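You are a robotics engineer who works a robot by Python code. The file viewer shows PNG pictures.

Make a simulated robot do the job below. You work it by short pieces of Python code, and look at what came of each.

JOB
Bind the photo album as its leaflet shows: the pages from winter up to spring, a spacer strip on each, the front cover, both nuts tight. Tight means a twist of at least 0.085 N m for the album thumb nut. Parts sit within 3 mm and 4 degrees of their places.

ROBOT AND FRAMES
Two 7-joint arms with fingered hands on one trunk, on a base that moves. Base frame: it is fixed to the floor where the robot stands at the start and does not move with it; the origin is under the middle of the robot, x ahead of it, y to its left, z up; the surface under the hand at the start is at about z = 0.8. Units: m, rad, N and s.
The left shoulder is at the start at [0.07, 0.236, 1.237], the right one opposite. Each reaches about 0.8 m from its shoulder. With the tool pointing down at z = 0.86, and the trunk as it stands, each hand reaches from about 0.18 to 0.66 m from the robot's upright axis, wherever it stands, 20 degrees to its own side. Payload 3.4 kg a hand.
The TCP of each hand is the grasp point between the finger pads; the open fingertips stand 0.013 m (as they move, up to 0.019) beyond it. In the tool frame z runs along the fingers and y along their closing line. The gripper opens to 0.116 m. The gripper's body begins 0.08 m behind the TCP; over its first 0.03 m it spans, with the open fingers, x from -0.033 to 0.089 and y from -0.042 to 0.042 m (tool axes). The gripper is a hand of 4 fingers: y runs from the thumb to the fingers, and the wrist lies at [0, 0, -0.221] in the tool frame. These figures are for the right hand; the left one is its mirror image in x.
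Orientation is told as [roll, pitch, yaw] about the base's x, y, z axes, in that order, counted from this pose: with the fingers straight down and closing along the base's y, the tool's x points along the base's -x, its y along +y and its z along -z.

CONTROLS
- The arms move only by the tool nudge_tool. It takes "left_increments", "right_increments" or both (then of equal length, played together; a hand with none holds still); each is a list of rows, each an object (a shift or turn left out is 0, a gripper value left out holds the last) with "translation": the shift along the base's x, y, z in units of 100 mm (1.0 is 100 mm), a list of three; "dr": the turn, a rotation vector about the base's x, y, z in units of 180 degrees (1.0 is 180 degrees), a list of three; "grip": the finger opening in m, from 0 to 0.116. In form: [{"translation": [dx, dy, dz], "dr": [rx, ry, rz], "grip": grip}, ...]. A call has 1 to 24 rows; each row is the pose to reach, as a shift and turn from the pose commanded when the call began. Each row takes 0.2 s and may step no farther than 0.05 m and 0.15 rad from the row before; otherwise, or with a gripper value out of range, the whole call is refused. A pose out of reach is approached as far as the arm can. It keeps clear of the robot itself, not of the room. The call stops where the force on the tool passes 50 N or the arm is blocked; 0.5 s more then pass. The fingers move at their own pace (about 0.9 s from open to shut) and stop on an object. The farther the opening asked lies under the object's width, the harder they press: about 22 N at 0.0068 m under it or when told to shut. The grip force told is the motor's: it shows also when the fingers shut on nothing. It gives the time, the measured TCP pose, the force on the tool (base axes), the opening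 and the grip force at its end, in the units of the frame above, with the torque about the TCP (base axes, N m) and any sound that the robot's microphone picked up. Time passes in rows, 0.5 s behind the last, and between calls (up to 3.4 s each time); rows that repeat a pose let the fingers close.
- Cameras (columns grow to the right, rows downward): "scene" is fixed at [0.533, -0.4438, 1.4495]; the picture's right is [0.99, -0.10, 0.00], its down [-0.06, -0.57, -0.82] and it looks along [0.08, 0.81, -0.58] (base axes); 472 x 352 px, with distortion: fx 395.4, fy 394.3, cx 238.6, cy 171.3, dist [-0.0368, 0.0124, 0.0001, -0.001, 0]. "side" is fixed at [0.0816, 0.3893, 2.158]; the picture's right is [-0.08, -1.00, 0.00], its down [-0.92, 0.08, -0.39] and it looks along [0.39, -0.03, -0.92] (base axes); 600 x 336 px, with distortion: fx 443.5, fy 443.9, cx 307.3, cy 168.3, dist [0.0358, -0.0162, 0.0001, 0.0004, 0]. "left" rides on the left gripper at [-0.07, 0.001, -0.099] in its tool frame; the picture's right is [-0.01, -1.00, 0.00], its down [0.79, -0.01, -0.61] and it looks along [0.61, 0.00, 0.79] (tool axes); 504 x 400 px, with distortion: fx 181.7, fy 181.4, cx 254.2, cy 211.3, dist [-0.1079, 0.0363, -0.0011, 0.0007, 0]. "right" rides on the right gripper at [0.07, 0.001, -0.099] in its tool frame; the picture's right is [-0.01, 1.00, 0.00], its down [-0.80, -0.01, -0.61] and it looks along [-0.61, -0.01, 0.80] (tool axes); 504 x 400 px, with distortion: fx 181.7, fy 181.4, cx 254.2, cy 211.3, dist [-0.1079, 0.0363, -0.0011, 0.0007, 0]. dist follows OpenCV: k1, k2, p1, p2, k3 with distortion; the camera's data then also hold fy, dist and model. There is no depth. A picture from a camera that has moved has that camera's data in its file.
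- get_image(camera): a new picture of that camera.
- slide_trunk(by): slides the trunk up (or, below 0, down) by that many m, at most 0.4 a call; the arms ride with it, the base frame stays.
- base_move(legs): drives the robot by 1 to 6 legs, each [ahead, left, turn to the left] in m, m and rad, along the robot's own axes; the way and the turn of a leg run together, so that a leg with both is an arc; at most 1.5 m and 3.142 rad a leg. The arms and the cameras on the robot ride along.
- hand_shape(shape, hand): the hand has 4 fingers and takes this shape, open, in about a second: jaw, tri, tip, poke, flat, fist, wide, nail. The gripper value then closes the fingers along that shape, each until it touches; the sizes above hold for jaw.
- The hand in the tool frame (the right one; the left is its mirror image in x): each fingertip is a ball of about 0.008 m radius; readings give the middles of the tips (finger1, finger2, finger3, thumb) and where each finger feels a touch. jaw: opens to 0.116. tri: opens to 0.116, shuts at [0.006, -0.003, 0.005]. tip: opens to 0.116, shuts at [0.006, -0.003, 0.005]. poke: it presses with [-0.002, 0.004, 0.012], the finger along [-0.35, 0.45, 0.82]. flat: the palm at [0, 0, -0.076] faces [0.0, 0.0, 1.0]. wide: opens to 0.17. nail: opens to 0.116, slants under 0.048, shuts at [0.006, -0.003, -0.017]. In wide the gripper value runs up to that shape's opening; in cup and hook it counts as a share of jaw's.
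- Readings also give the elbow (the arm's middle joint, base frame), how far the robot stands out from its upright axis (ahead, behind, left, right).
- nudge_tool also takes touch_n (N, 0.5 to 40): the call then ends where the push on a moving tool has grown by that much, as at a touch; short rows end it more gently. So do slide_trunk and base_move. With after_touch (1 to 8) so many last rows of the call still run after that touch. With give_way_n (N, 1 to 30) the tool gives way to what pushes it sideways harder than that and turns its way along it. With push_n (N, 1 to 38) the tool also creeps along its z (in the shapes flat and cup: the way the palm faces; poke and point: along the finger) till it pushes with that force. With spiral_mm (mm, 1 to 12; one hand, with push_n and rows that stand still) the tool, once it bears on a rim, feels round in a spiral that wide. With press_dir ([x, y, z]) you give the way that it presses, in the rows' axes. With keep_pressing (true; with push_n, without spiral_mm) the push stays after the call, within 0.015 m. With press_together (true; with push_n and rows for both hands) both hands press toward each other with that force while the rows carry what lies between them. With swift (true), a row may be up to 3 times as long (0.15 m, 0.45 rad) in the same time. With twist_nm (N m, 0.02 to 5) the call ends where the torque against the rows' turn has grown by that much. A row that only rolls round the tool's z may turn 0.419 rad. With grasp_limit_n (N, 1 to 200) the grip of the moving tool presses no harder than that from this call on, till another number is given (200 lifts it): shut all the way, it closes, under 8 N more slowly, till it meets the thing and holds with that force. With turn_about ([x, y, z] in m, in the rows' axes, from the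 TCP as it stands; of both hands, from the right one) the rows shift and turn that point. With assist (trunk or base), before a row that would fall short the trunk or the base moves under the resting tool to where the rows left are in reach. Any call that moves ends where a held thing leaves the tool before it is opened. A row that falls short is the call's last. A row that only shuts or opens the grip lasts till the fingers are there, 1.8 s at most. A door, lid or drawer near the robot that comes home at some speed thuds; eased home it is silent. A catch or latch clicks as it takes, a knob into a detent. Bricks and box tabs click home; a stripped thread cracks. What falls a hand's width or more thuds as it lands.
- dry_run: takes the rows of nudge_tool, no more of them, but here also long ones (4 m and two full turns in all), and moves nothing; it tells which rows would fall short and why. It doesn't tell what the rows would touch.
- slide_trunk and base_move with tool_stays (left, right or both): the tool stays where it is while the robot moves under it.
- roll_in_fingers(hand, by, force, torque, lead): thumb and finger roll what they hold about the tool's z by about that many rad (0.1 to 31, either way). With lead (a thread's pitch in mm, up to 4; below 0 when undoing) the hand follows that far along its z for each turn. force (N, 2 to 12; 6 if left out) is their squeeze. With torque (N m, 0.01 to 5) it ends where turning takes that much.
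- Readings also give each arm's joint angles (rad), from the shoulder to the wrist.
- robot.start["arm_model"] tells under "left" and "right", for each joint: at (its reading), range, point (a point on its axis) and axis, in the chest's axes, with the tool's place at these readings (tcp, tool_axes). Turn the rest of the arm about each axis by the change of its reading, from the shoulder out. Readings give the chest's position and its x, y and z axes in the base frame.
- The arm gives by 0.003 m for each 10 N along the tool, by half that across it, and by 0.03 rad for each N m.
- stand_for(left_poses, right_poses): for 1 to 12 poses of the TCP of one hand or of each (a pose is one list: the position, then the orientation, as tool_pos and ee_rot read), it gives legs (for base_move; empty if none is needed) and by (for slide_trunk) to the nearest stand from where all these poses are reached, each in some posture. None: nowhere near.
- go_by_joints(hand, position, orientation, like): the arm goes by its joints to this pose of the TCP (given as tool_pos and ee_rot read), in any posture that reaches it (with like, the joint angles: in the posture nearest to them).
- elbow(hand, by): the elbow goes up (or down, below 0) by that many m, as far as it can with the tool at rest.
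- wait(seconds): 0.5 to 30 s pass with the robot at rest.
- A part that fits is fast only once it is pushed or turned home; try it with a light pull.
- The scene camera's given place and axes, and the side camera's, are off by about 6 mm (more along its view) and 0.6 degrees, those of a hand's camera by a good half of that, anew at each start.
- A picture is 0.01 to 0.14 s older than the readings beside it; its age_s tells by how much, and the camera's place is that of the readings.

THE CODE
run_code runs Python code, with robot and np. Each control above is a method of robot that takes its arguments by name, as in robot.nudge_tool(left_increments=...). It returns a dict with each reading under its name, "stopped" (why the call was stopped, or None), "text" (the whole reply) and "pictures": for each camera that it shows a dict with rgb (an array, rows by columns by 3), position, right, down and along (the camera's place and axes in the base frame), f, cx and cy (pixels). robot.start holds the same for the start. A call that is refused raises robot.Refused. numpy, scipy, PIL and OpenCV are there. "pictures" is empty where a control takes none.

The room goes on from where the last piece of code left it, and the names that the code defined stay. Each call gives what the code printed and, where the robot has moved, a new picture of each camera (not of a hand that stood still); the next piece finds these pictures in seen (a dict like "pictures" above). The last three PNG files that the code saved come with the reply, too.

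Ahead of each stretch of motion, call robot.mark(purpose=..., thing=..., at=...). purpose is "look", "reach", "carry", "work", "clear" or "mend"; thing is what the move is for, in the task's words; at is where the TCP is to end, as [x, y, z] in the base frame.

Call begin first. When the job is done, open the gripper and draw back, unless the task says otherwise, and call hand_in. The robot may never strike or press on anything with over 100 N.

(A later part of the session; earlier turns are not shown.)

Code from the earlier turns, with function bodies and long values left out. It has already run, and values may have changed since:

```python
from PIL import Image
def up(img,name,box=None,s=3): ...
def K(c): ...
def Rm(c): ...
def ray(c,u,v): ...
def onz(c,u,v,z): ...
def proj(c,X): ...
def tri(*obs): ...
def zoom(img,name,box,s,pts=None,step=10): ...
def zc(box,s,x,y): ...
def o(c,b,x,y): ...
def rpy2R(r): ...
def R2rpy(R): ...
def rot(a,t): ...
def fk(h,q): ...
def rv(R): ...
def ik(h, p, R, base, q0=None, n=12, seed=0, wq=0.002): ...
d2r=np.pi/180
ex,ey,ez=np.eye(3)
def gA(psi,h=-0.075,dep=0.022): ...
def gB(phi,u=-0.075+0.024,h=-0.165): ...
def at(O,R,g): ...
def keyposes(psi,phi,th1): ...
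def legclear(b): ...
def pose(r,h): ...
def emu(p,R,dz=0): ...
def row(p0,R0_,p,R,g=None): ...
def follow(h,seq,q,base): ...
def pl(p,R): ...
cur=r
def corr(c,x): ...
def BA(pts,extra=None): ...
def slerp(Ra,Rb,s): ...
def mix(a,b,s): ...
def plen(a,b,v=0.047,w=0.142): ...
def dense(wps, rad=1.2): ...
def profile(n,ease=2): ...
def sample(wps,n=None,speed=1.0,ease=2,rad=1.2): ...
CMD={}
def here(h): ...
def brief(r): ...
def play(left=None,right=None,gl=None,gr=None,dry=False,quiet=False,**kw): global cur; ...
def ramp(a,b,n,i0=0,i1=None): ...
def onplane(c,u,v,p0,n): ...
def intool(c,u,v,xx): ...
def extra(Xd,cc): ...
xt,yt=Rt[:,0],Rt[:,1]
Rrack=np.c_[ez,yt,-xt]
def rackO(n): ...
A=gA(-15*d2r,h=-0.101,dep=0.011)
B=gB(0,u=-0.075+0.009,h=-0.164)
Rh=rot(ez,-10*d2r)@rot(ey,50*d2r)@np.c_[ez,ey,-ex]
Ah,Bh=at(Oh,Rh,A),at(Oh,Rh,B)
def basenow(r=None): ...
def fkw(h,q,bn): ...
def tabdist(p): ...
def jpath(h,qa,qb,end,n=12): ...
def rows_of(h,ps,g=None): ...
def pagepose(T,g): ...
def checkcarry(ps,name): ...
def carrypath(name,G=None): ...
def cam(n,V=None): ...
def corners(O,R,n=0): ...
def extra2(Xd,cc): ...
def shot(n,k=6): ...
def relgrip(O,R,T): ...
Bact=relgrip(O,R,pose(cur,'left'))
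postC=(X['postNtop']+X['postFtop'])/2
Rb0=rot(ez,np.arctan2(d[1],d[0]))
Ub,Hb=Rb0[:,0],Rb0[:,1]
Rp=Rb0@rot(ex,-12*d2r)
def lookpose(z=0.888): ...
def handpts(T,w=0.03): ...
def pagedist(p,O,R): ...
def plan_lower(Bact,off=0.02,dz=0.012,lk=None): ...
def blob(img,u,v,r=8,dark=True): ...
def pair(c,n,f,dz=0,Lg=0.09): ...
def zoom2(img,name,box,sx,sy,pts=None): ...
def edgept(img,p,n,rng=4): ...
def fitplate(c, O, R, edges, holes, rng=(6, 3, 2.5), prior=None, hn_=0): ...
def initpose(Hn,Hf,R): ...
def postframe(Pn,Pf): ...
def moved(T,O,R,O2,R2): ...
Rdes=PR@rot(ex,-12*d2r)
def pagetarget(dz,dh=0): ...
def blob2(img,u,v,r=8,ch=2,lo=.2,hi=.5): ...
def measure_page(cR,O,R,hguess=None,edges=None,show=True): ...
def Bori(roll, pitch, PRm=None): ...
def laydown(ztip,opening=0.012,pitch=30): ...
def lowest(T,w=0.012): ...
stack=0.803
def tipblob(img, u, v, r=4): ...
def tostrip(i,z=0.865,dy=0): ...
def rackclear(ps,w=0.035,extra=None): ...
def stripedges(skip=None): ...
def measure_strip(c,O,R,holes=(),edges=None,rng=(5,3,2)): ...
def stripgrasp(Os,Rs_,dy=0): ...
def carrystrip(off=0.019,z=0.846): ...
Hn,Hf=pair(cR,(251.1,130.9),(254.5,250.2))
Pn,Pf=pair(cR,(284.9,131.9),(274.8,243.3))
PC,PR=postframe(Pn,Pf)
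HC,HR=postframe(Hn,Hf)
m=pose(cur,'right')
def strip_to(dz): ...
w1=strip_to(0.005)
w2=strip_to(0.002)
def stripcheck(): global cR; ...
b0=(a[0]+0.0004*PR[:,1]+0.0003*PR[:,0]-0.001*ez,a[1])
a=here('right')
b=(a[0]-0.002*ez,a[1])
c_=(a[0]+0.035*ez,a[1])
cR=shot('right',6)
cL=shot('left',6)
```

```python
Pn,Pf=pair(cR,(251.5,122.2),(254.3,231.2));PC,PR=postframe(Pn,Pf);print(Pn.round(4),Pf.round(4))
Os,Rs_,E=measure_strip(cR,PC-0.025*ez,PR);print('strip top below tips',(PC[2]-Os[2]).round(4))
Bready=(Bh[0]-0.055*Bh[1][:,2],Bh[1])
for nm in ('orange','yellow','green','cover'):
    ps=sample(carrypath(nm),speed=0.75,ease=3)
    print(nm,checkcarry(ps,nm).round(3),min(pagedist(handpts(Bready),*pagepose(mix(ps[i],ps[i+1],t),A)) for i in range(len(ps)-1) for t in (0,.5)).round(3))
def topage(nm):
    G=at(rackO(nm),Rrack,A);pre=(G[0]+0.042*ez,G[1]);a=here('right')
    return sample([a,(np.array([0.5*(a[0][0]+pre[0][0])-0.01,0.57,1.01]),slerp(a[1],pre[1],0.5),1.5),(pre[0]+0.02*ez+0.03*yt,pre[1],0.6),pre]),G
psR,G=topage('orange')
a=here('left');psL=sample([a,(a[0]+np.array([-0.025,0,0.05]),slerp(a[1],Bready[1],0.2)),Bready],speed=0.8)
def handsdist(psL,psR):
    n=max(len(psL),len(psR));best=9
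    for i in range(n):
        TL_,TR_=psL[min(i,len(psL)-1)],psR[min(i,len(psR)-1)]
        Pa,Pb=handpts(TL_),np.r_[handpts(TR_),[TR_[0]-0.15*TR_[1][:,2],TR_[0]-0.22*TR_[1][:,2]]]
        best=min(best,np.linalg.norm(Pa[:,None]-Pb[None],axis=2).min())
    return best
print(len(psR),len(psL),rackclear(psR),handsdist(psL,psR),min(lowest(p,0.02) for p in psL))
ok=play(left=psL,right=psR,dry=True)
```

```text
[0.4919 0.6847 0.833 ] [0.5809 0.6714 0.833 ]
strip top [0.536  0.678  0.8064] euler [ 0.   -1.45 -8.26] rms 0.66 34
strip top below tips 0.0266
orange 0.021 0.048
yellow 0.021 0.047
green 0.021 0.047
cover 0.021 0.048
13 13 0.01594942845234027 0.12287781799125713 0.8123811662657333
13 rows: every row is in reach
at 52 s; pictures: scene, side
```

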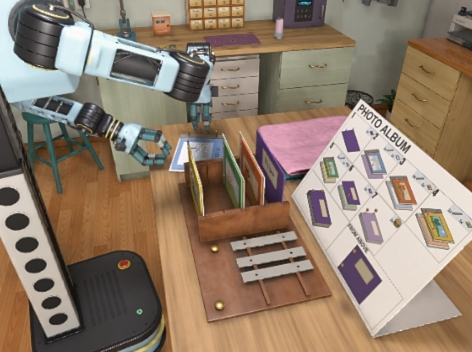

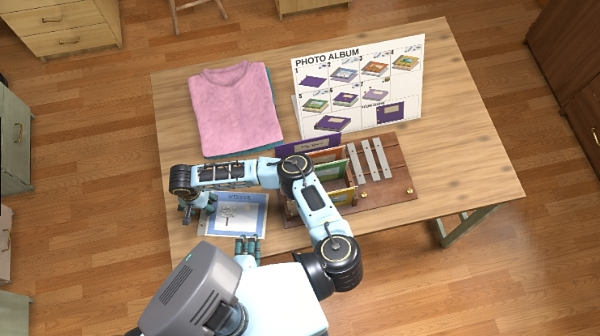

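```python
robot.mark(purpose="reach",thing="autumn page",at=G[0].tolist())
r=play(left=psL,right=psR,gl=0.022,gr=ramp(0.034,0.015,len(psR),2,9))
cR=shot('right',6);zoom(cR['rgb'],'a.png',(170,0,340,340),3.5)
```

```text
err left [-0.3  1.8 -0.8] [ 0.0047 -0.0019  0.0013]
  err right [-1.6  0.3 -1.5] [-0.0035 -0.0025 -0.0062]
t 56.1 stopped: None
  left [0.3799, 0.5564, 0.9614] [2.27, 0.005, -1.744] F [1.3, -0.2, -0.1] T [-0.01, 0.01, 0.01] w 0.0207 gf 0.2 q [-0.14, 0.316, -1.232, 1.497, 0.527, 1.309, -0.695]
  right [0.6438, 0.3204, 0.9895] [0.002, 0.258, -1.429] F [-0.3, 0.0, 0.4] T [-0.01, -0.04, 0.03] w 0.0155 gf 0.1 q [1.051, 1.426, -1.101, 1.841, 1.7, -1.396, 0.586]
  | left joints allow a turn about the tool's z of: [2.793, -4.014]
  | right joints allow a turn about the tool's z of: [2.269, -3.491]
at 56 s; pictures: scene, right, left, side, a.png
```

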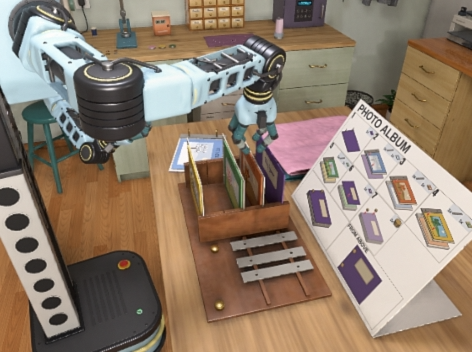

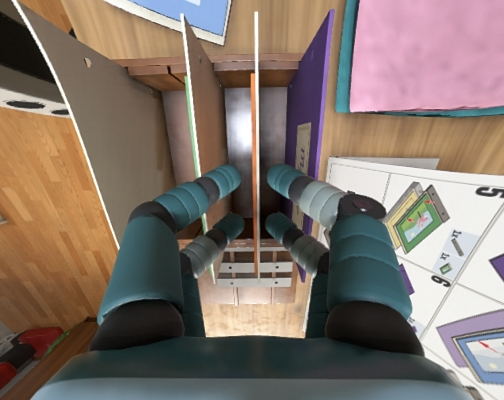

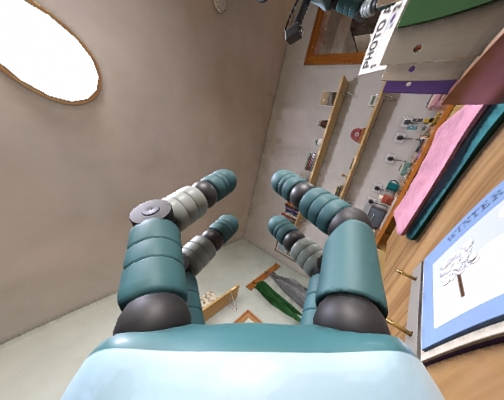

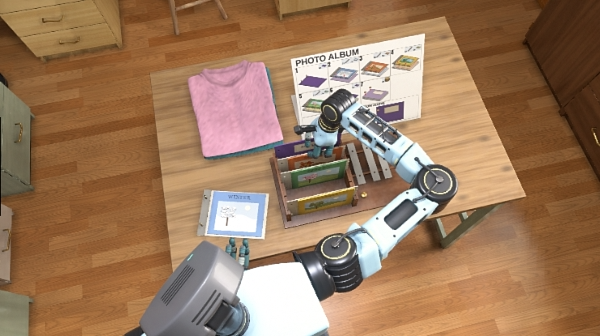

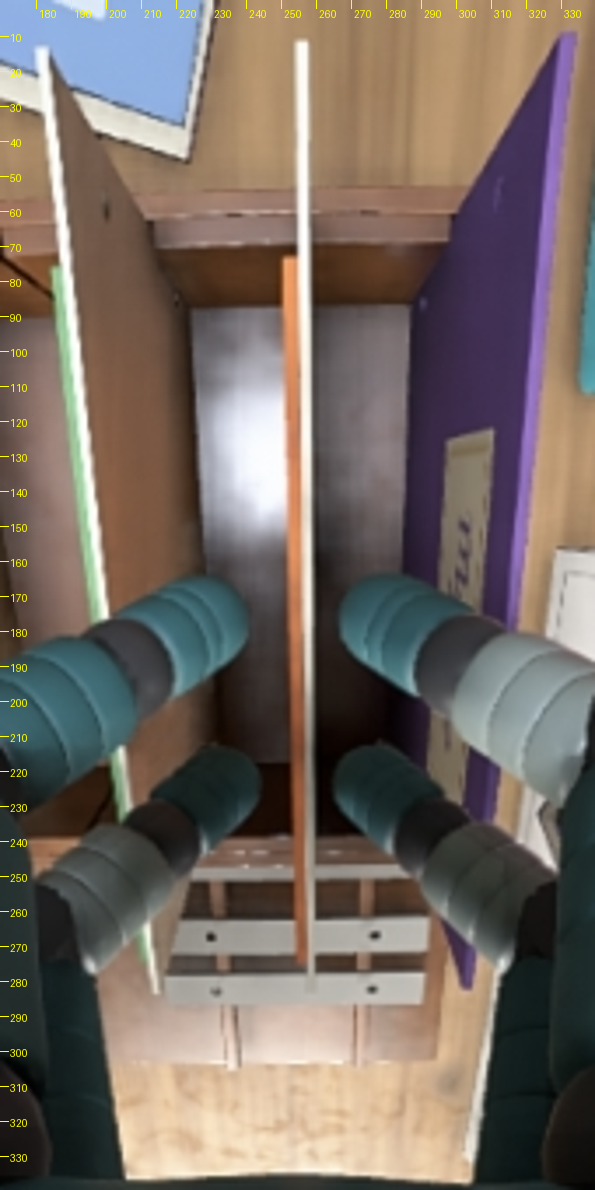

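```python
CMD['left']=(CMD['left'][0]+np.array([-0.0009,0.0025,0.0001]),CMD['left'][1])
CMD['right']=(CMD['right'][0]+np.array([-0.0018,0.0002,-0.0002]),CMD['right'][1])
def touches(r,h):
    t=r.get(h+'_touch');return 0 if t is None else sum(1 for a in t if isinstance(a,(list,np.ndarray)) and len(a)==3)
def grippage(nm,dx,thing):
    a=here('right');G=at(rackO(nm),Rrack,A)
    g=(G[0]+xt*((a[0]-G[0])@xt+dx),G[1]);print('grasp shift',((g[0]-G[0])*1000).round(1))
    ps=sample([a,(g[0]+0.025*ez,g[1],0.3),g],speed=0.4);n=len(ps)
    robot.mark(purpose="reach",thing=thing,at=g[0].tolist())
    r=play(right=ps+[g]*3,gr=[0.015]*(n+1)+[0,0]);print(r.get('right_touch'))
    return g,r
def drawpage(nm,g,thing,Bt):
    psR=sample(carrypath(nm,g),speed=0.75,ease=3);n=len(psR);a=here('left')
    psL=[a]*(n-1)+sample([a,Bt],speed=0.45)
    if len(psL)<=24 and play(left=psL,right=psR,dry=True):
        robot.mark(purpose="carry",thing=thing,at=Ah[0].tolist())
        return play(left=psL,right=psR)
    print('not moved',len(psL))
g,r=grippage('orange',0.001,'autumn page')
if r['right_gripper_force']>18 and touches(r,'right')==4:
    r=drawpage('orange',g,'autumn page',(Bh[0]+0.001*Rh[:,2],Bh[1]))
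    cL=shot('left',6);zoom2(cL['rgb'],'a.png',(225,100,280,330),16,4)
```

```text
grasp shift [-0.7 -0.1  0. ]
  err right [0.9 1.  0.2] [-0.0035 -0.0025 -0.0062]
t 58.8 stopped: None
  left [0.38, 0.5564, 0.9614] [2.27, 0.005, -1.744] F [0.3, 0.9, 0.0] T [-0.01, 0.02, -0.01] w 0.0207 gf 0.2 q [-0.14, 0.316, -1.232, 1.499, 0.527, 1.309, -0.695]
  right [0.6456, 0.321, 0.9492] [0.002, 0.258, -1.429] F [0.2, 0.8, -0.1] T [0.02, -0.07, 0.04] w 0.0026 gf 22.1 q [0.981, 1.398, -1.14, 1.812, 1.656, -1.299, 0.564]
  | left_mean force: [0.18, 0.11, -0.13]
  | right_mean force: [0.13, -0.11, 0.27]
  | right_touch: [[0.0187, 0.0028, 0.0041], [-0.0188, 0.0028, 0.0035], [-0.0196, -0.003, 0.0039], [0.0189, -0.0027, 0.004]]
  | right joints allow a turn about the tool's z of: [2.443, -3.491]
[[0.0187, 0.0028, 0.0041], [-0.0188, 0.0028, 0.0035], [-0.0196, -0.003, 0.0039], [0.0189, -0.0027, 0.004]]
21 rows: every row is in reach
  err left [-0.1 -0.2  0.3] [ 0.0047 -0.0019  0.0033]
  err right [ 0.4  0.9 -1. ] [-0.0069  0.002  -0.0023]
t 63.5 stopped: None
  left [0.421, 0.5472, 0.9986] [2.27, 0.005, -1.742] F [0.0, 1.0, 0.2] T [0.01, 0.0, -0.01] w 0.0207 gf 0.1 q [-0.096, 0.271, -1.192, 1.587, 0.559, 1.159, -0.724]
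  right [0.5311, 0.5929, 1.0801] [-0.889, 0.16, -1.95] F [-0.2, 0.7, 0.1] T [-0.03, -0.03, 0.03] w 0.0022 gf 21.6 q [1.227, 0.627, -1.122, 1.468, 2.166, -1.67, 1.545]
  | right_touch: [[0.0188, 0.0034, 0.0036], [-0.0183, 0.0028, 0.0042], [-0.0192, -0.0021, 0.0036], [0.0189, -0.0017, 0.0037]]
  | left joints allow a turn about the tool's z of: [2.793, -4.014]
  | right joints allow a turn about the tool's z of: [1.571, -4.538]
at 64 s; pictures: scene, right, left, side, a.png
```

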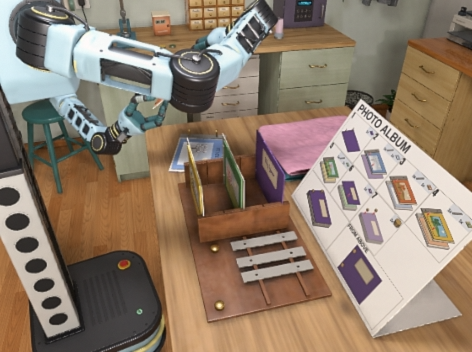

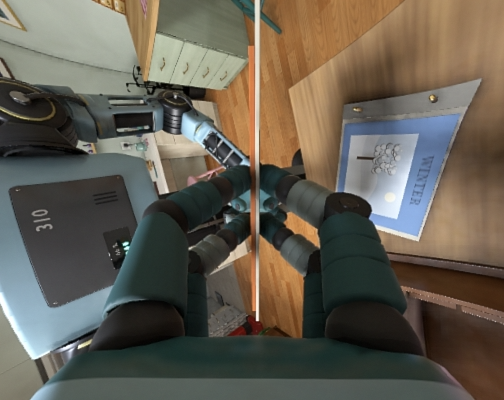

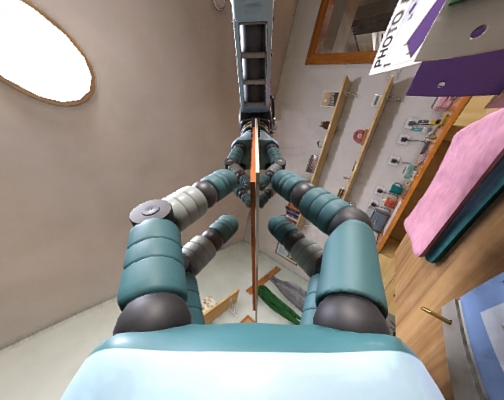

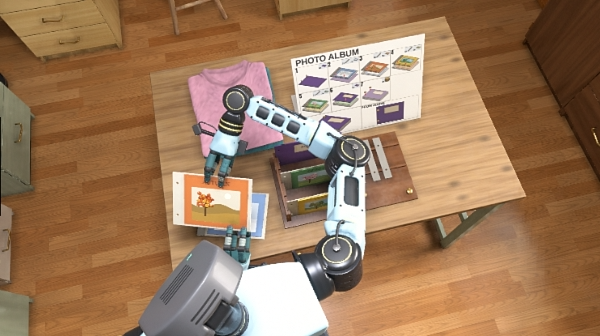

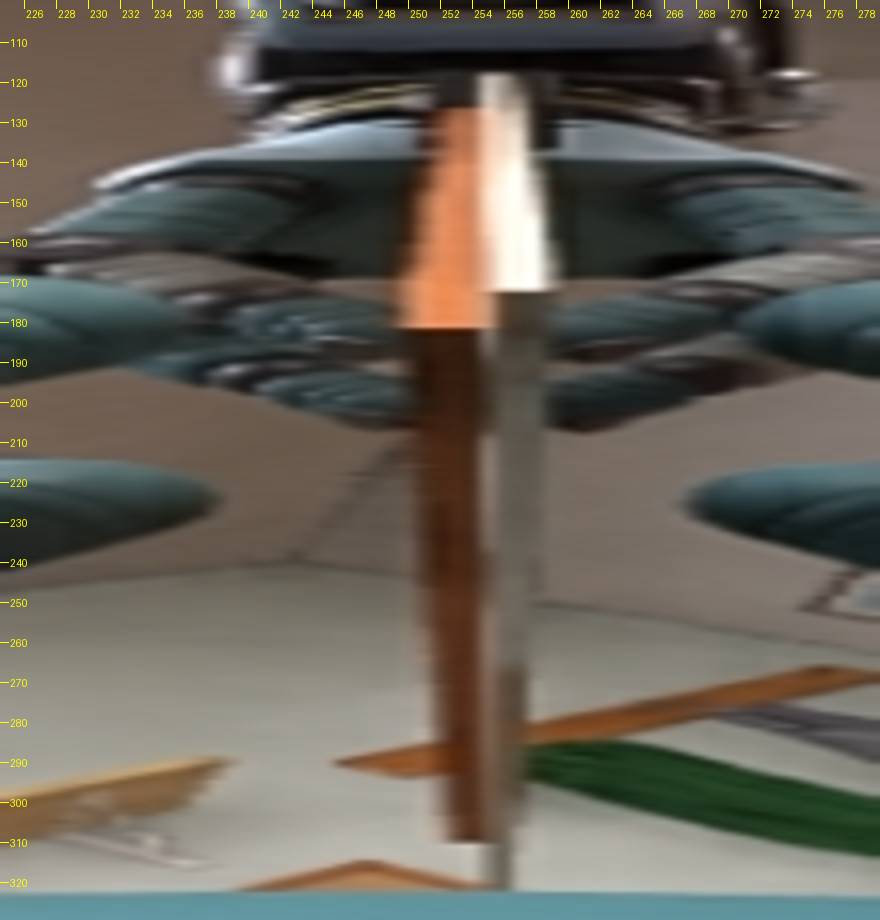

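```python
def drooped(Bg,deg):
    Rd=rot(ey,deg*d2r);pv=np.array([-0.061,0,0]);Od=pv-Rd@pv
    return (Rd.T@(Bg[0]-Od),Rd.T@Bg[1])
def handover(thing,shift=-0.0005,droop=3.0,tilt=12,dz=0.010):
    global postC,Rb0,Ub,Hb,Rp,Bact
    a=here('left');b=(a[0]+shift*Rh[:,2],a[1])
    robot.mark(purpose="reach",thing=thing,at=b[0].tolist())
    r=play(left=[b]*3,gl=[0.014,0.0,0.0])
    if not (r['left_gripper_force']>18 and touches(r,'left')==4): print('grip doubtful');return False
    postC=PC.copy();Rb0=PR.copy();Ub,Hb=Rb0[:,0],Rb0[:,1];Rp=Rb0@rot(ex,-tilt*d2r)
    Bact=drooped(B,droop)
    psL,psR,ds=plan_lower(Bact,dz=dz);print(len(psL),round(min(ds[6:]),3))
    if play(left=psL,right=psR,dry=True) and min(ds[6:])>0.018:
        robot.mark(purpose="carry",thing=thing,at=psL[-1][0].tolist())
        play(left=psL,right=psR,gr=0.03);return True
    return False
def hoverlook():
    global cR,cL
    cR=shot('right',10);cL=shot('left',6)
    zoom(cR['rgb'],'a.png',(170,60,220,125),16,step=5);zoom(cR['rgb'],'b.png',(290,60,340,125),16,step=5);zoom2(cL['rgb'],'c.png',(240,100,290,330),16,4)
if handover('autumn page'): hoverlook()
```

```text
err left [ 0.1 -0.3  0.1] [ 0.0028 -0.0016  0.0013]
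t 64.8 stopped: None
  left [0.4215, 0.547, 0.9981] [2.27, 0.003, -1.744] F [0.3, 0.2, 0.1] T [-0.04, 0.01, -0.02] w 0.0125 gf 22.3 q [-0.094, 0.269, -1.192, 1.583, 0.559, 1.159, -0.723]
  right [0.5307, 0.5929, 1.08] [-0.889, 0.164, -1.948] F [0.5, -0.3, -1.4] T [0.03, -0.08, 0.05] w 0.0022 gf 21.7 q [1.227, 0.628, -1.121, 1.47, 2.166, -1.67, 1.543]
  | left_mean force: [0.7, 0.38, 0.37]
  | left_touch: [[-0.0193, 0.0023, 0.0012], [0.0191, 0.0027, 0.003], [0.019, -0.0046, 0.0019], [-0.0191, -0.0031, 0.0015]]
  | right_mean force: [-0.67, -0.41, -1.75]
  | right_touch: [[0.0196, 0.0028, 0.004], [-0.0187, 0.0037, 0.004], [-0.0186, -0.0025, 0.004], [0.0192, -0.0026, 0.0035]]
  | left joints allow a turn about the tool's z of: [2.793, -4.014]
16 0.022
16 rows: every row is in reach
  err left [ 0.9 -0.7  0.6] [ 0.     -0.0028  0.    ]
  err right [ 2.1 -0.1  0.9] [-0.0024 -0.0027 -0.0005]
t 70.1 stopped: None
  left [0.4453, 0.5086, 0.8774] [1.626, -0.209, -1.72] F [-1.2, 0.5, -0.4] T [-0.07, 0.05, 0.04] w 0.013 gf 22.1 q [-0.311, 0.148, -1.066, 1.58, 0.937, 0.7, -0.867]
  right [0.5281, 0.6087, 0.8909] [0.003, -0.002, -1.72] F [-0.4, 0.3, 0.1] T [0.0, 0.03, 0.01] w 0.0313 gf 0.1 q [1.258, 0.442, -1.602, 1.716, 1.26, -1.454, 1.796]
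  | left_touch: [[-0.0194, 0.0024, 0.0004], [0.019, 0.0022, 0.0008], [0.0188, -0.0031, 0.0025], [-0.0197, -0.003, 0.0026]]
  | left joints allow a turn about the tool's z of: [2.618, -4.014]
  | right joints allow a turn about the tool's z of: [1.222, -4.712]
at 70 s; pictures: scene, right, left, side, a.png, b.png, c.png
```

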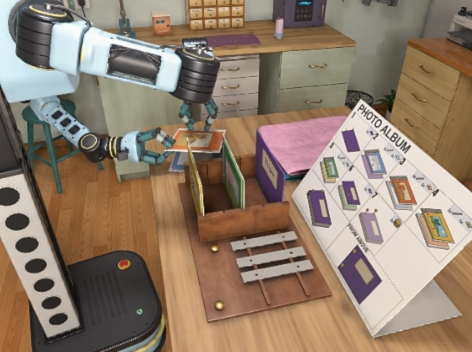

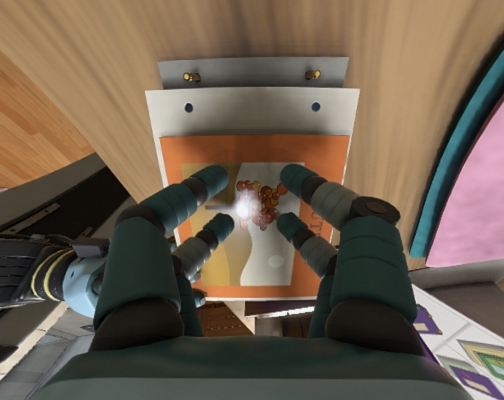

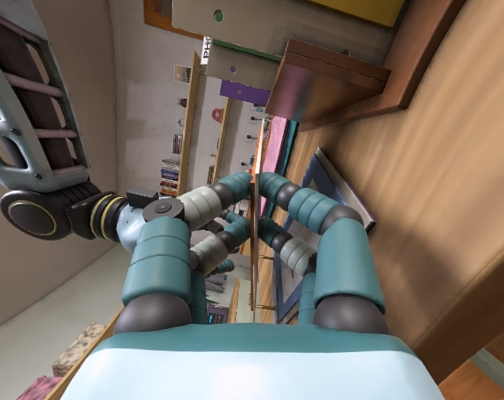

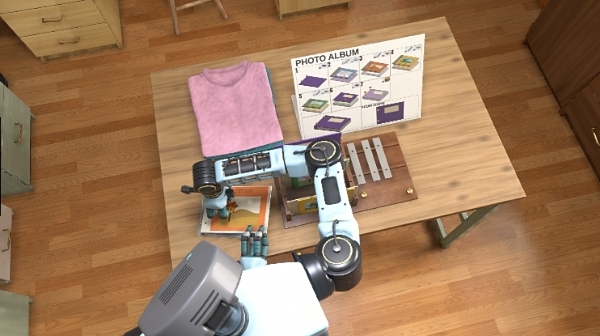

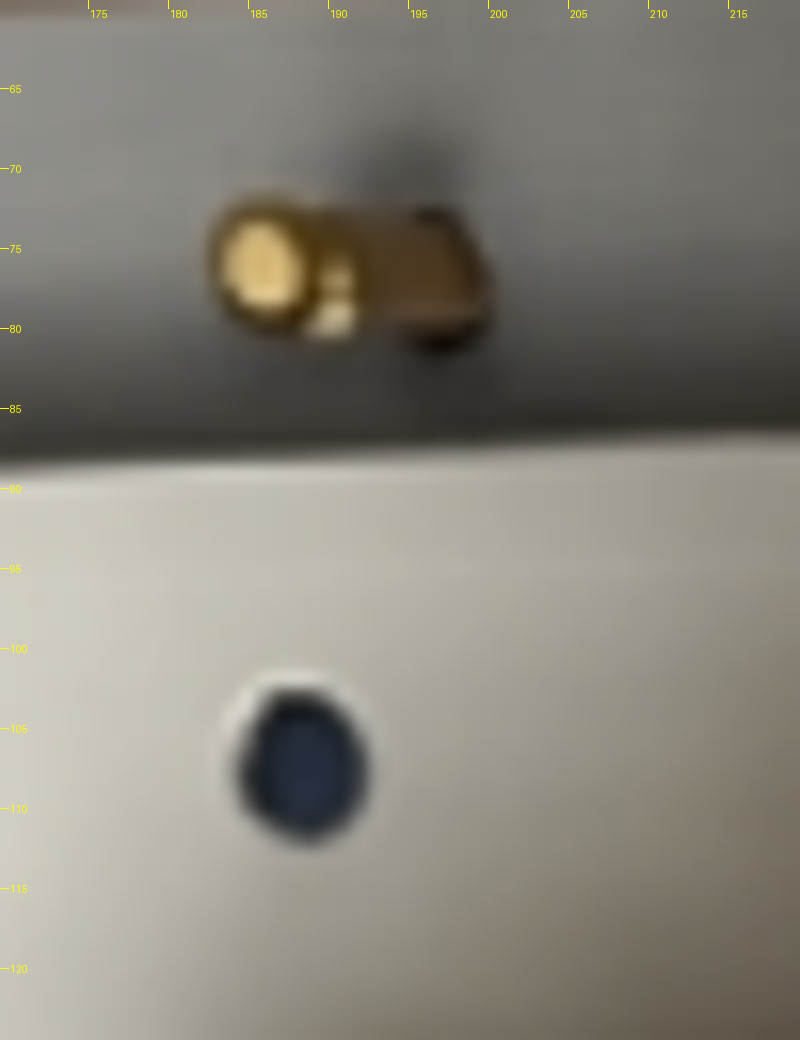

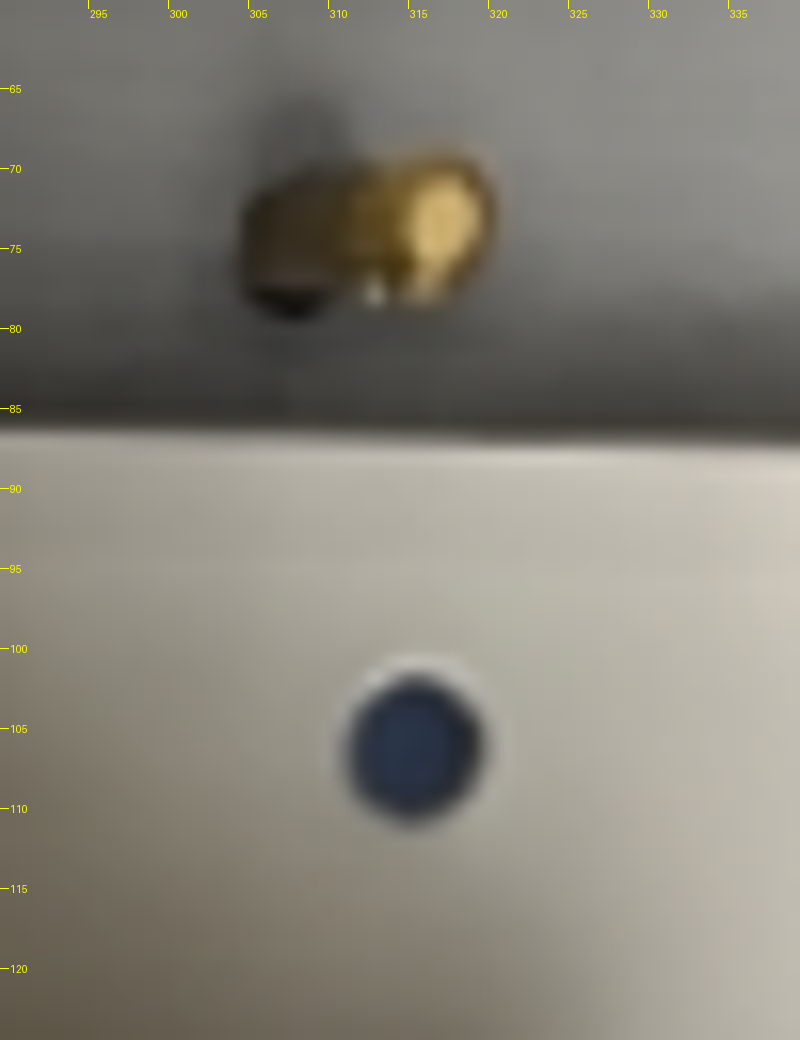

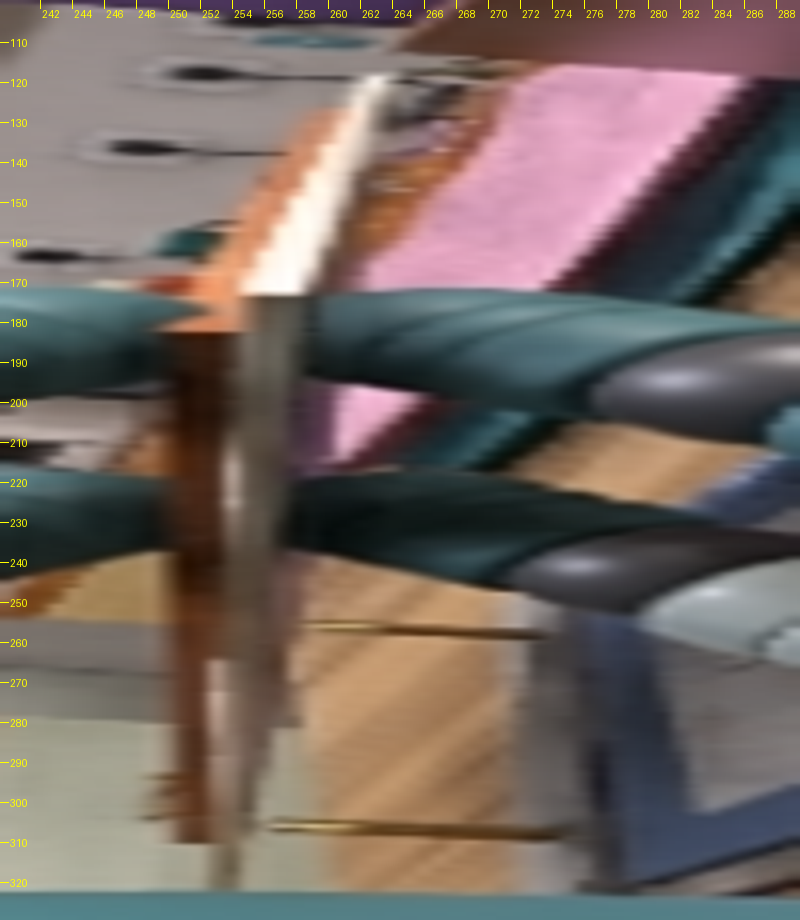

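```python
def setposts(n,f):
    global Pn,Pf,PC,PR,Rdes
    Pn,Pf=pair(cR,n,f);PC,PR=postframe(Pn,Pf);Rdes=PR@rot(ex,-TILT*d2r);print('posts',Pn.round(4),Pf.round(4),np.degrees(np.arctan2(PR[1,0],PR[0,0])).round(2))
TILT=12
setposts((185.9,75.9),(317.2,73.1))
O1,R1_,E=measure_page(cR,PC,Rdes,hguess=[(188.4,107.4),(315.3,106.4)])
def over(O1,R1_,dz=0.0035,thing=None):
    a=here('left')
    w1=moved(a,O1,R1_,*pagetarget(0.008,-0.014));w2=moved(a,O1,R1_,*pagetarget(0.007));w3=moved(a,O1,R1_,*pagetarget(dz))
    return play(left=[mix(a,w1,.6),mix(w1,w2,.3),w2,w3,w3])
def holelook():
    global cR,cL
    cR=shot('right',8);cL=shot('left',6)
    zoom(cR['rgb'],'a.png',(170,60,210,95),16,step=5);zoom(cR['rgb'],'b.png',(298,58,338,93),16,step=5);zoom2(cL['rgb'],'c.png',(240,100,290,330),16,4)
r=over(O1,R1_);holelook()
```

```text
posts [0.4895 0.6863 0.8322] [0.5786 0.6735 0.8322] -8.18
holes px (188.43, 107.54, 9.04) (315.48, 106.5, 9.08) euler [-12.22   0.26  -8.81] rms 0.42 38
near-post [  0.08 -19.05   7.39] far-post [  0.07 -20.04   6.99]
  err left [ 1.2 -1.6  0.4] [ 0.0024 -0.0025 -0.0022]
t 71.3 stopped: None
  left [0.4498, 0.526, 0.8726] [1.63, -0.203, -1.712] F [-0.1, -1.2, -0.4] T [-0.03, 0.04, 0.0] w 0.013 gf 22.2 q [-0.288, 0.19, -1.065, 1.592, 0.962, 0.714, -0.853]
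  right [0.5281, 0.6087, 0.8907] [0.003, -0.002, -1.72] F [-0.4, 0.4, 0.4] T [-0.03, 0.02, -0.03] w 0.0313 gf 0.2 q [1.258, 0.442, -1.6, 1.717, 1.262, -1.456, 1.796]
  | left_touch: [[-0.0197, 0.0015, 0.0003], [0.0191, 0.0018, 0.0015], [0.0192, -0.0026, 0.0026], [-0.0187, -0.0026, 0.002]]
  | left joints allow a turn about the tool's z of: [2.618, -4.014]
at 71 s; pictures: scene, left, side, a.png, b.png, c.png
```

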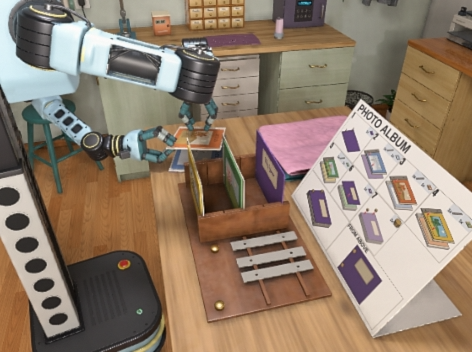

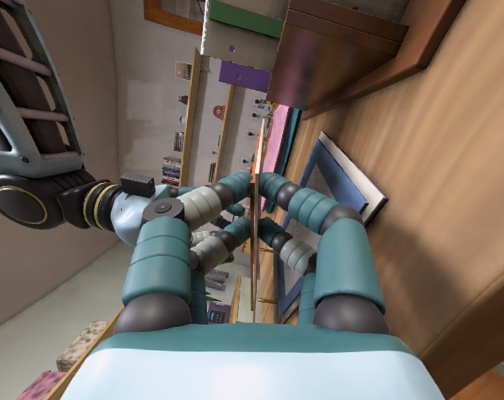

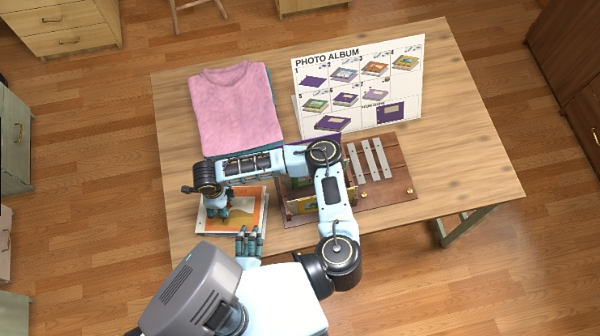

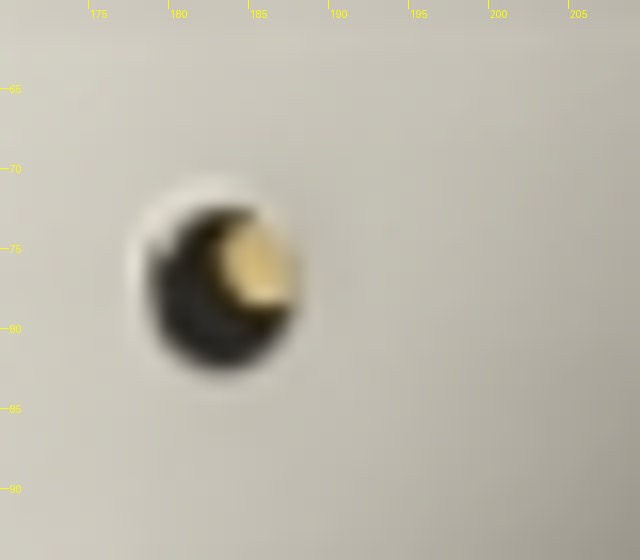

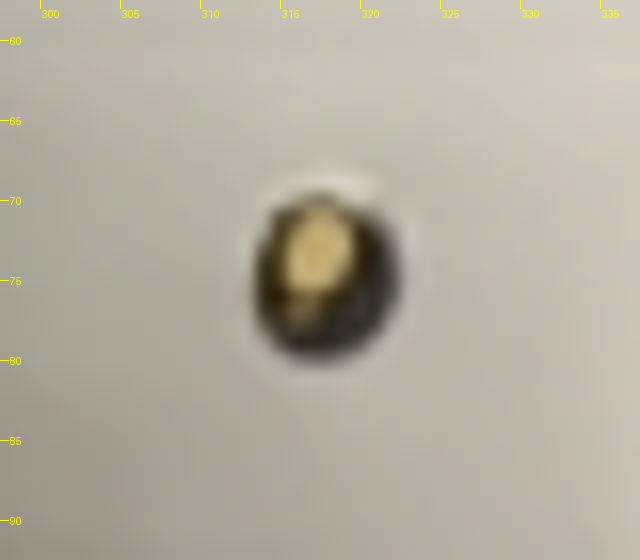

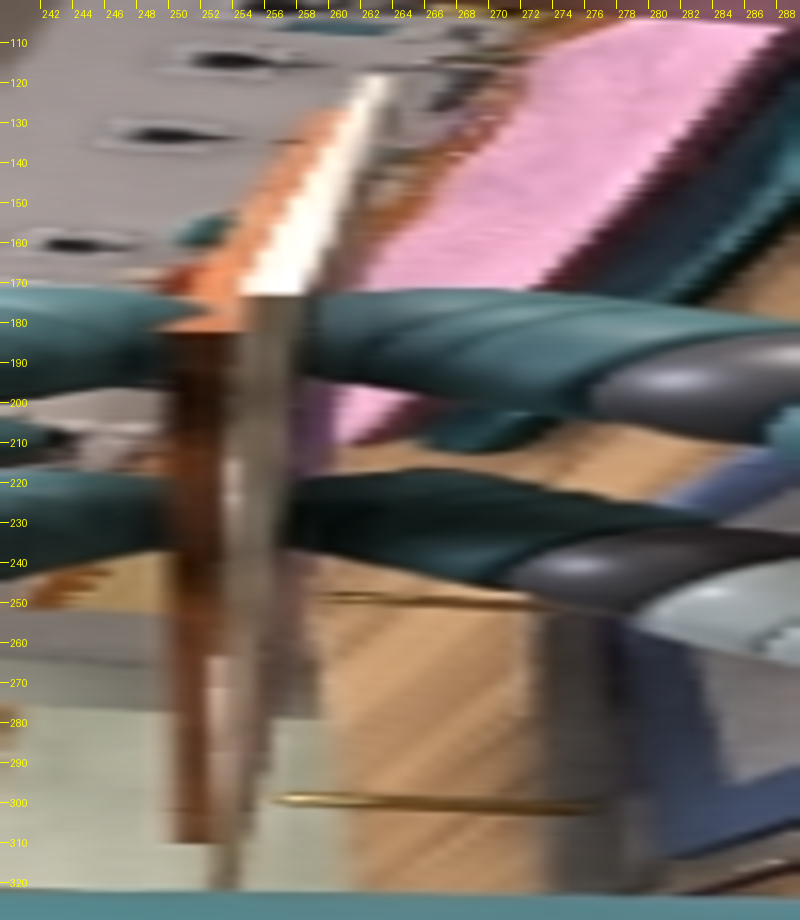

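```python
O2,R2_,E=measure_page(cR,O1,R1_,hguess=[(183.4,77.6),(317.9,74.9)])
def down(dU,dH,dz,dyaw=0):
    a=here('left');Rz=rot(ez,dyaw);p=PC+Rz@(a[0]-PC)
    b0=(p+dU*PR[:,0]+dH*PR[:,1]-0.001*ez,Rz@a[1]);b=(b0[0]-(dz-0.001)*ez,b0[1])
    return play(left=[b0]+[mix(b0,b,s) for s in (0.2,0.45,0.75,1)]+[b])
r=down(0.0005,0.0007,0.0115);holelook()
```

```text
holes px (183.07, 77.82, 9.22) (317.88, 75.13, 9.61) euler [-11.9   -0.04  -8.27] rms 0.39 38
near-post [-0.76 -1.1   4.43] far-post [-0.76 -1.24  4.5 ]
  err left [-0.1 -0.1  0.9] [ 0.0021 -0.0045 -0.0018]
t 72.6 stopped: None
  left [0.4491, 0.5281, 0.8616] [1.632, -0.203, -1.712] F [0.1, -0.4, 0.1] T [-0.03, 0.05, -0.02] w 0.0131 gf 22.5 q [-0.264, 0.185, -1.075, 1.539, 0.948, 0.74, -0.812]
  right [0.5281, 0.6086, 0.8907] [0.003, -0.002, -1.72] F [0.2, 0.9, -0.7] T [0.02, 0.0, 0.03] w 0.0313 gf 0.1 q [1.258, 0.442, -1.6, 1.717, 1.262, -1.456, 1.796]
  | left_touch: [[-0.0187, 0.002, 0.0007], [0.0185, 0.0009, 0.0015], [0.0194, -0.0031, 0.0016], [-0.0188, -0.0031, 0.0021]]
  | left joints allow a turn about the tool's z of: [2.793, -3.84]
at 73 s; pictures: scene, left, side, a.png, b.png, c.png
```

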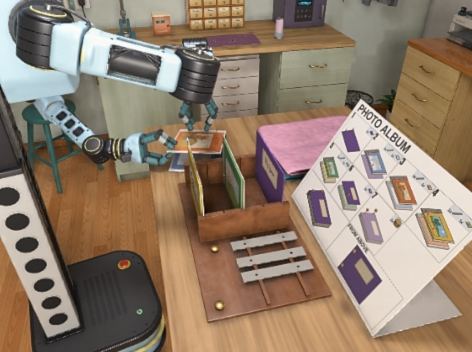

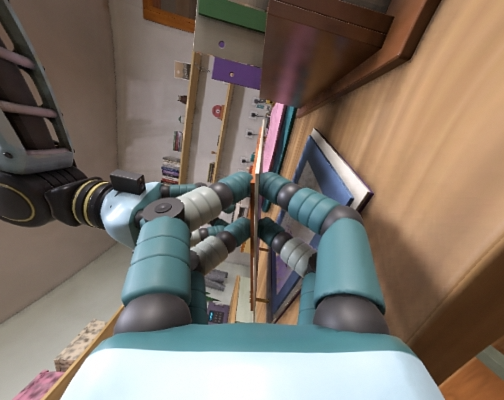

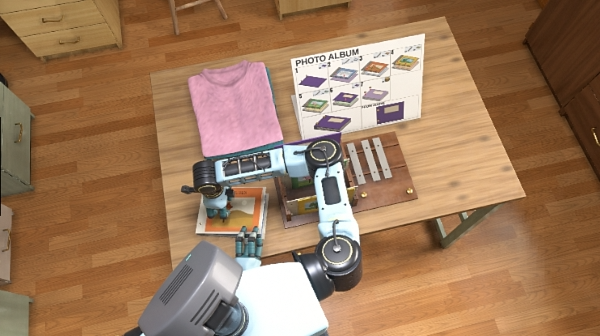

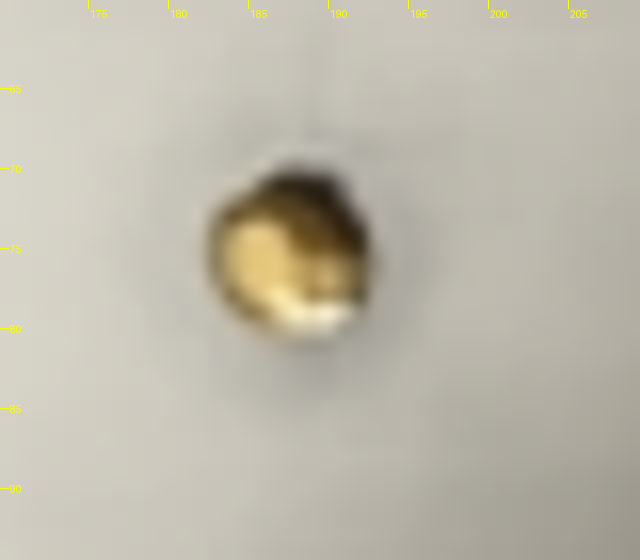

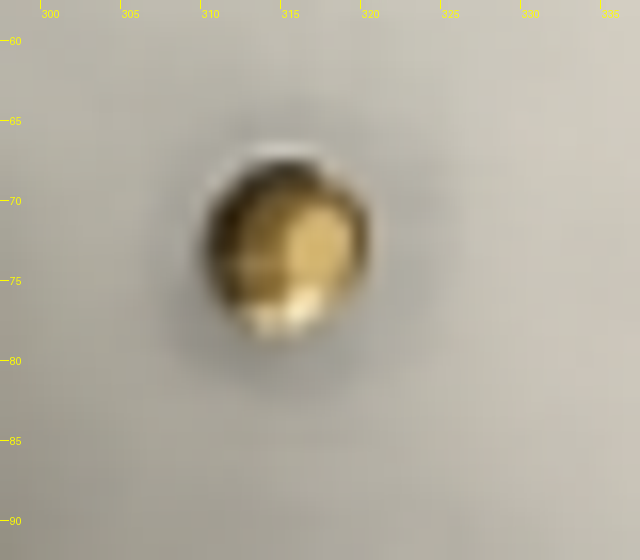

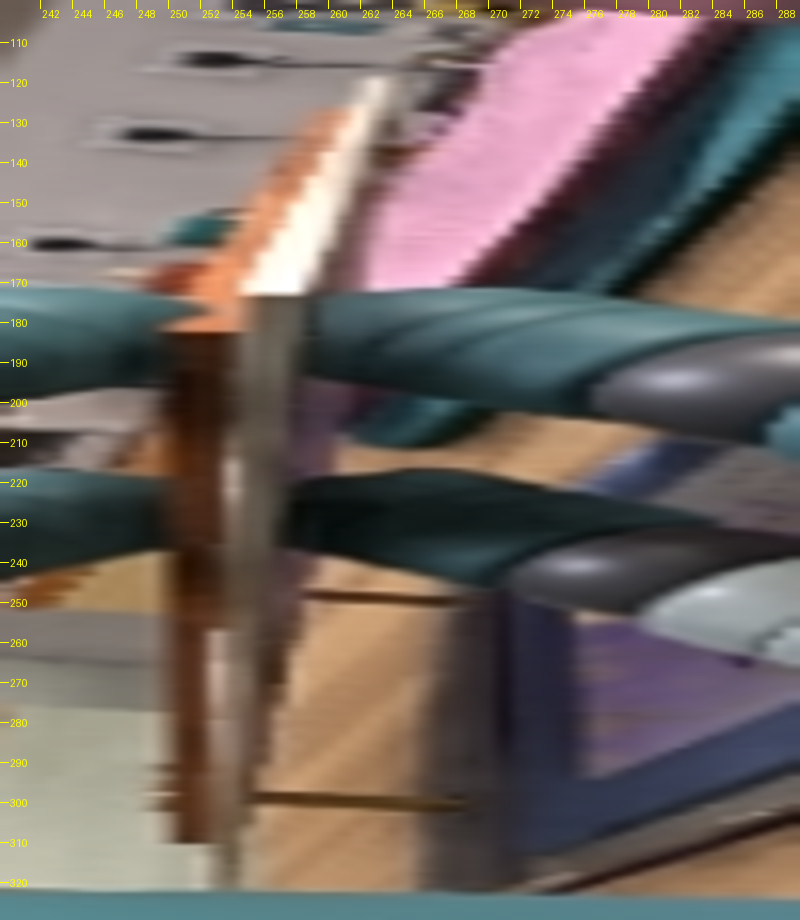

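```python
print(cur['left_fingertips'])
def laydown(ztip,opening=0.012,pitch=30,extra_roll=0):
    a=here('left')
    low0=a[0]+a[1]@np.array([0,-0.0105,0.005])
    roll=np.degrees(np.arcsin((ztip+0.008-stack)/0.164))+extra_roll
    R2=Bori(roll,pitch);low=low0-0.002*PR[:,1];low[2]=ztip
    b=(low-R2@np.array([0,-(opening/2+0.008),0.005]),R2)
    return [mix(a,b,s) for s in (0.06,0.22,0.42,0.62,0.82,0.95,1.0)]
stack=0.808
ps=laydown(0.823,extra_roll=3);print([round(float(lowest(p)),4) for p in [here('left')]+ps])
if play(left=ps,dry=True):
    robot.mark(purpose="carry",thing="autumn page",at=ps[-1][0].tolist())
    r=play(left=ps,gl=[0.009,0.011]+[0.012]*5);print(r['left_fingertips'])
    cR=shot('right',4);zoom(cR['rgb'],'a.png',(130,40,380,330),4)
```

```text
[[-0.0189, 0.0065, 0.001], [0.0189, 0.0069, 0.0023], [0.019, -0.0076, 0.0025], [-0.0195, -0.0097, 0.0009]]
[0.8019, 0.802, 0.8023, 0.8033, 0.8048, 0.8067, 0.8081, 0.8087]
7 rows: every row is in reach
  err left [0.2 0.1 1.7] [ 0.0038 -0.0031 -0.0014]
t 74.8 stopped: None
  left [0.4572, 0.5258, 0.8391] [1.042, -0.163, -1.618] F [0.0, 1.3, 1.1] T [0.13, -0.06, 0.01] w 0.012 gf 0.2 q [-0.476, 0.01, -0.86, 1.868, 2.257, 0.576, -2.327]
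  right [0.528, 0.6087, 0.8908] [0.003, -0.002, -1.72] F [-0.1, 0.8, 1.0] T [-0.01, 0.01, -0.01] w 0.0313 gf 0.0 q [1.26, 0.442, -1.6, 1.717, 1.262, -1.456, 1.796]
  | left_touch: [[-0.018, 0.0017, 0.0048], [0.0187, 0.0048, 0.005], [0.0177, -0.0038, 0.0005], [-0.0192, -0.0064, 0.0005]]
  | left joints allow a turn about the tool's z of: [1.92, -0.349]
[[-0.0191, 0.0058, 0.0015], [0.0195, 0.0097, 0.0027], [0.0194, -0.0096, 0.0023], [-0.0178, -0.0122, 0.0028]]
at 75 s; pictures: scene, left, side, a.png
```

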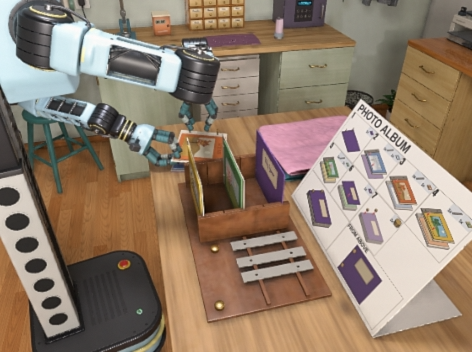

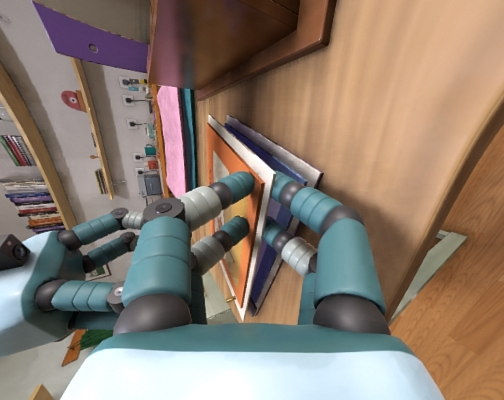

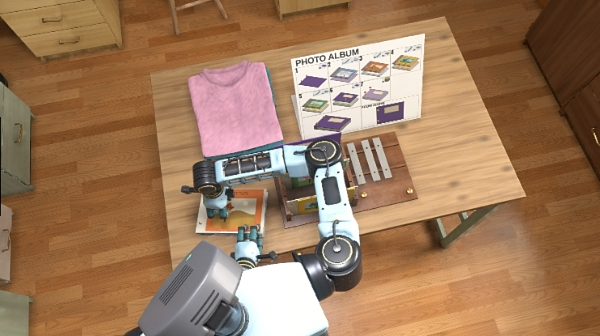

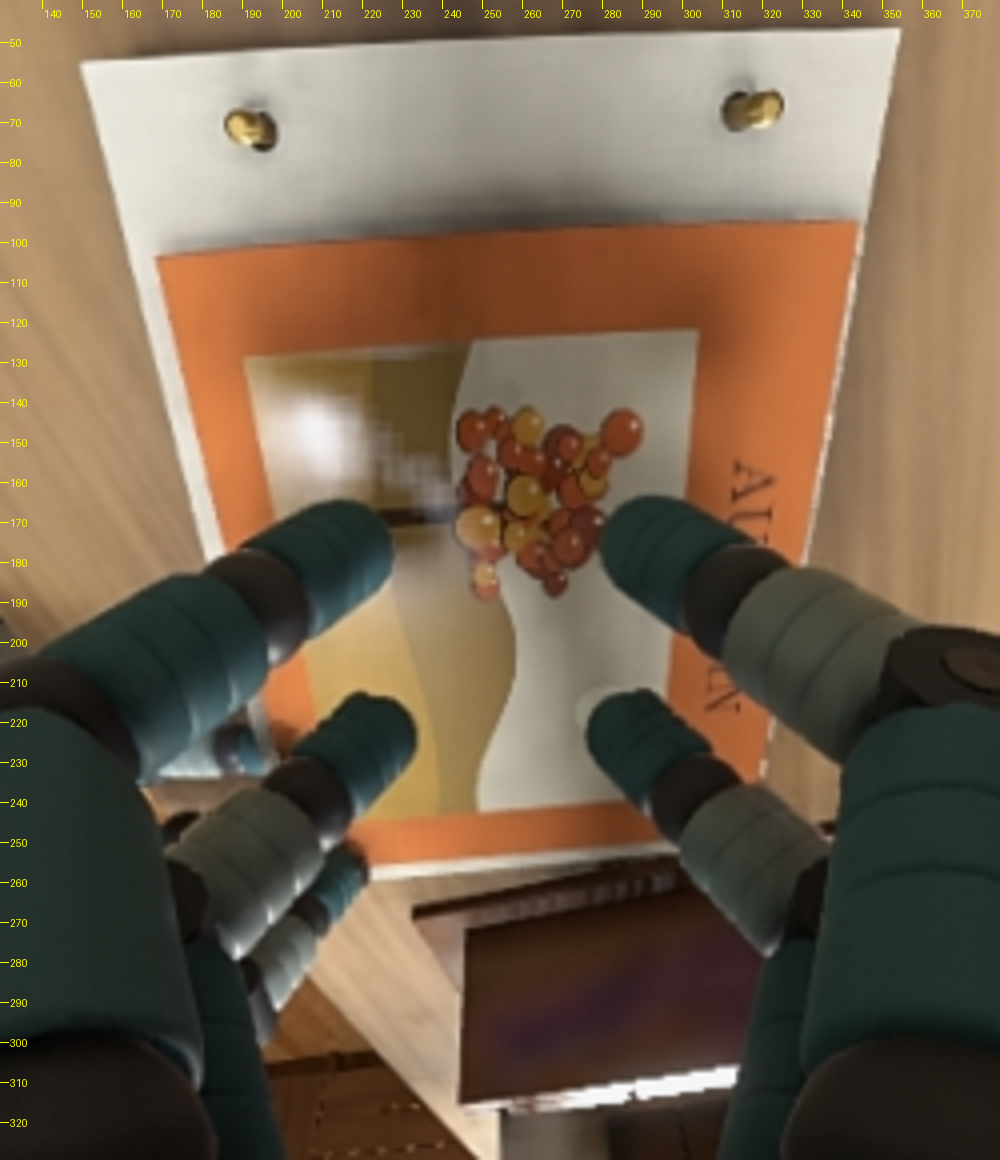

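```python
a=here('left');b=(a[0]-0.04*PR[:,0]+0.001*ez,a[1])
robot.mark(purpose="clear",thing="autumn page",at=b[0].tolist())
r=play(left=[a]+[mix(a,b,s) for s in (0.15,0.45,0.8,1)],gl=0.019);print(r['left_fingertips'])
def settledlook():
    global cR,cL
    cR=shot('right',8);cL=shot('left',6)
    im=Image.fromarray(cR['rgb']);
    zoom(cR['rgb'],'a.png',(140,40,365,110),6,step=5);zoom(cL['rgb'],'b.png',(180,90,320,330),5)
settledlook()
```

```text
err left [1.  0.1 0.5] [ 0.0008 -0.003  -0.0014]
t 76.7 stopped: None
  left [0.4184, 0.5315, 0.8389] [1.042, -0.166, -1.618] F [-0.4, -0.1, 0.2] T [0.02, 0.03, -0.01] w 0.0173 gf 0.2 q [-0.602, 0.084, -0.857, 1.962, 2.173, 0.538, -2.276]
  right [0.5282, 0.6085, 0.8907] [0.003, -0.002, -1.72] F [0.9, -0.5, 0.1] T [0.0, 0.0, 0.02] w 0.0313 gf 0.1 q [1.26, 0.442, -1.6, 1.717, 1.262, -1.457, 1.796]
  | left_touch: [-, -, -, [-0.019, -0.007, 0.0002]]
  | left joints allow a turn about the tool's z of: [2.094, -0.698]
[[-0.0196, 0.0097, 0.0021], [0.0191, 0.0109, 0.0019], [0.0188, -0.0126, 0.0021], [-0.0193, -0.0128, 0.0032]]
at 77 s; pictures: scene, left, side, a.png, b.png
```

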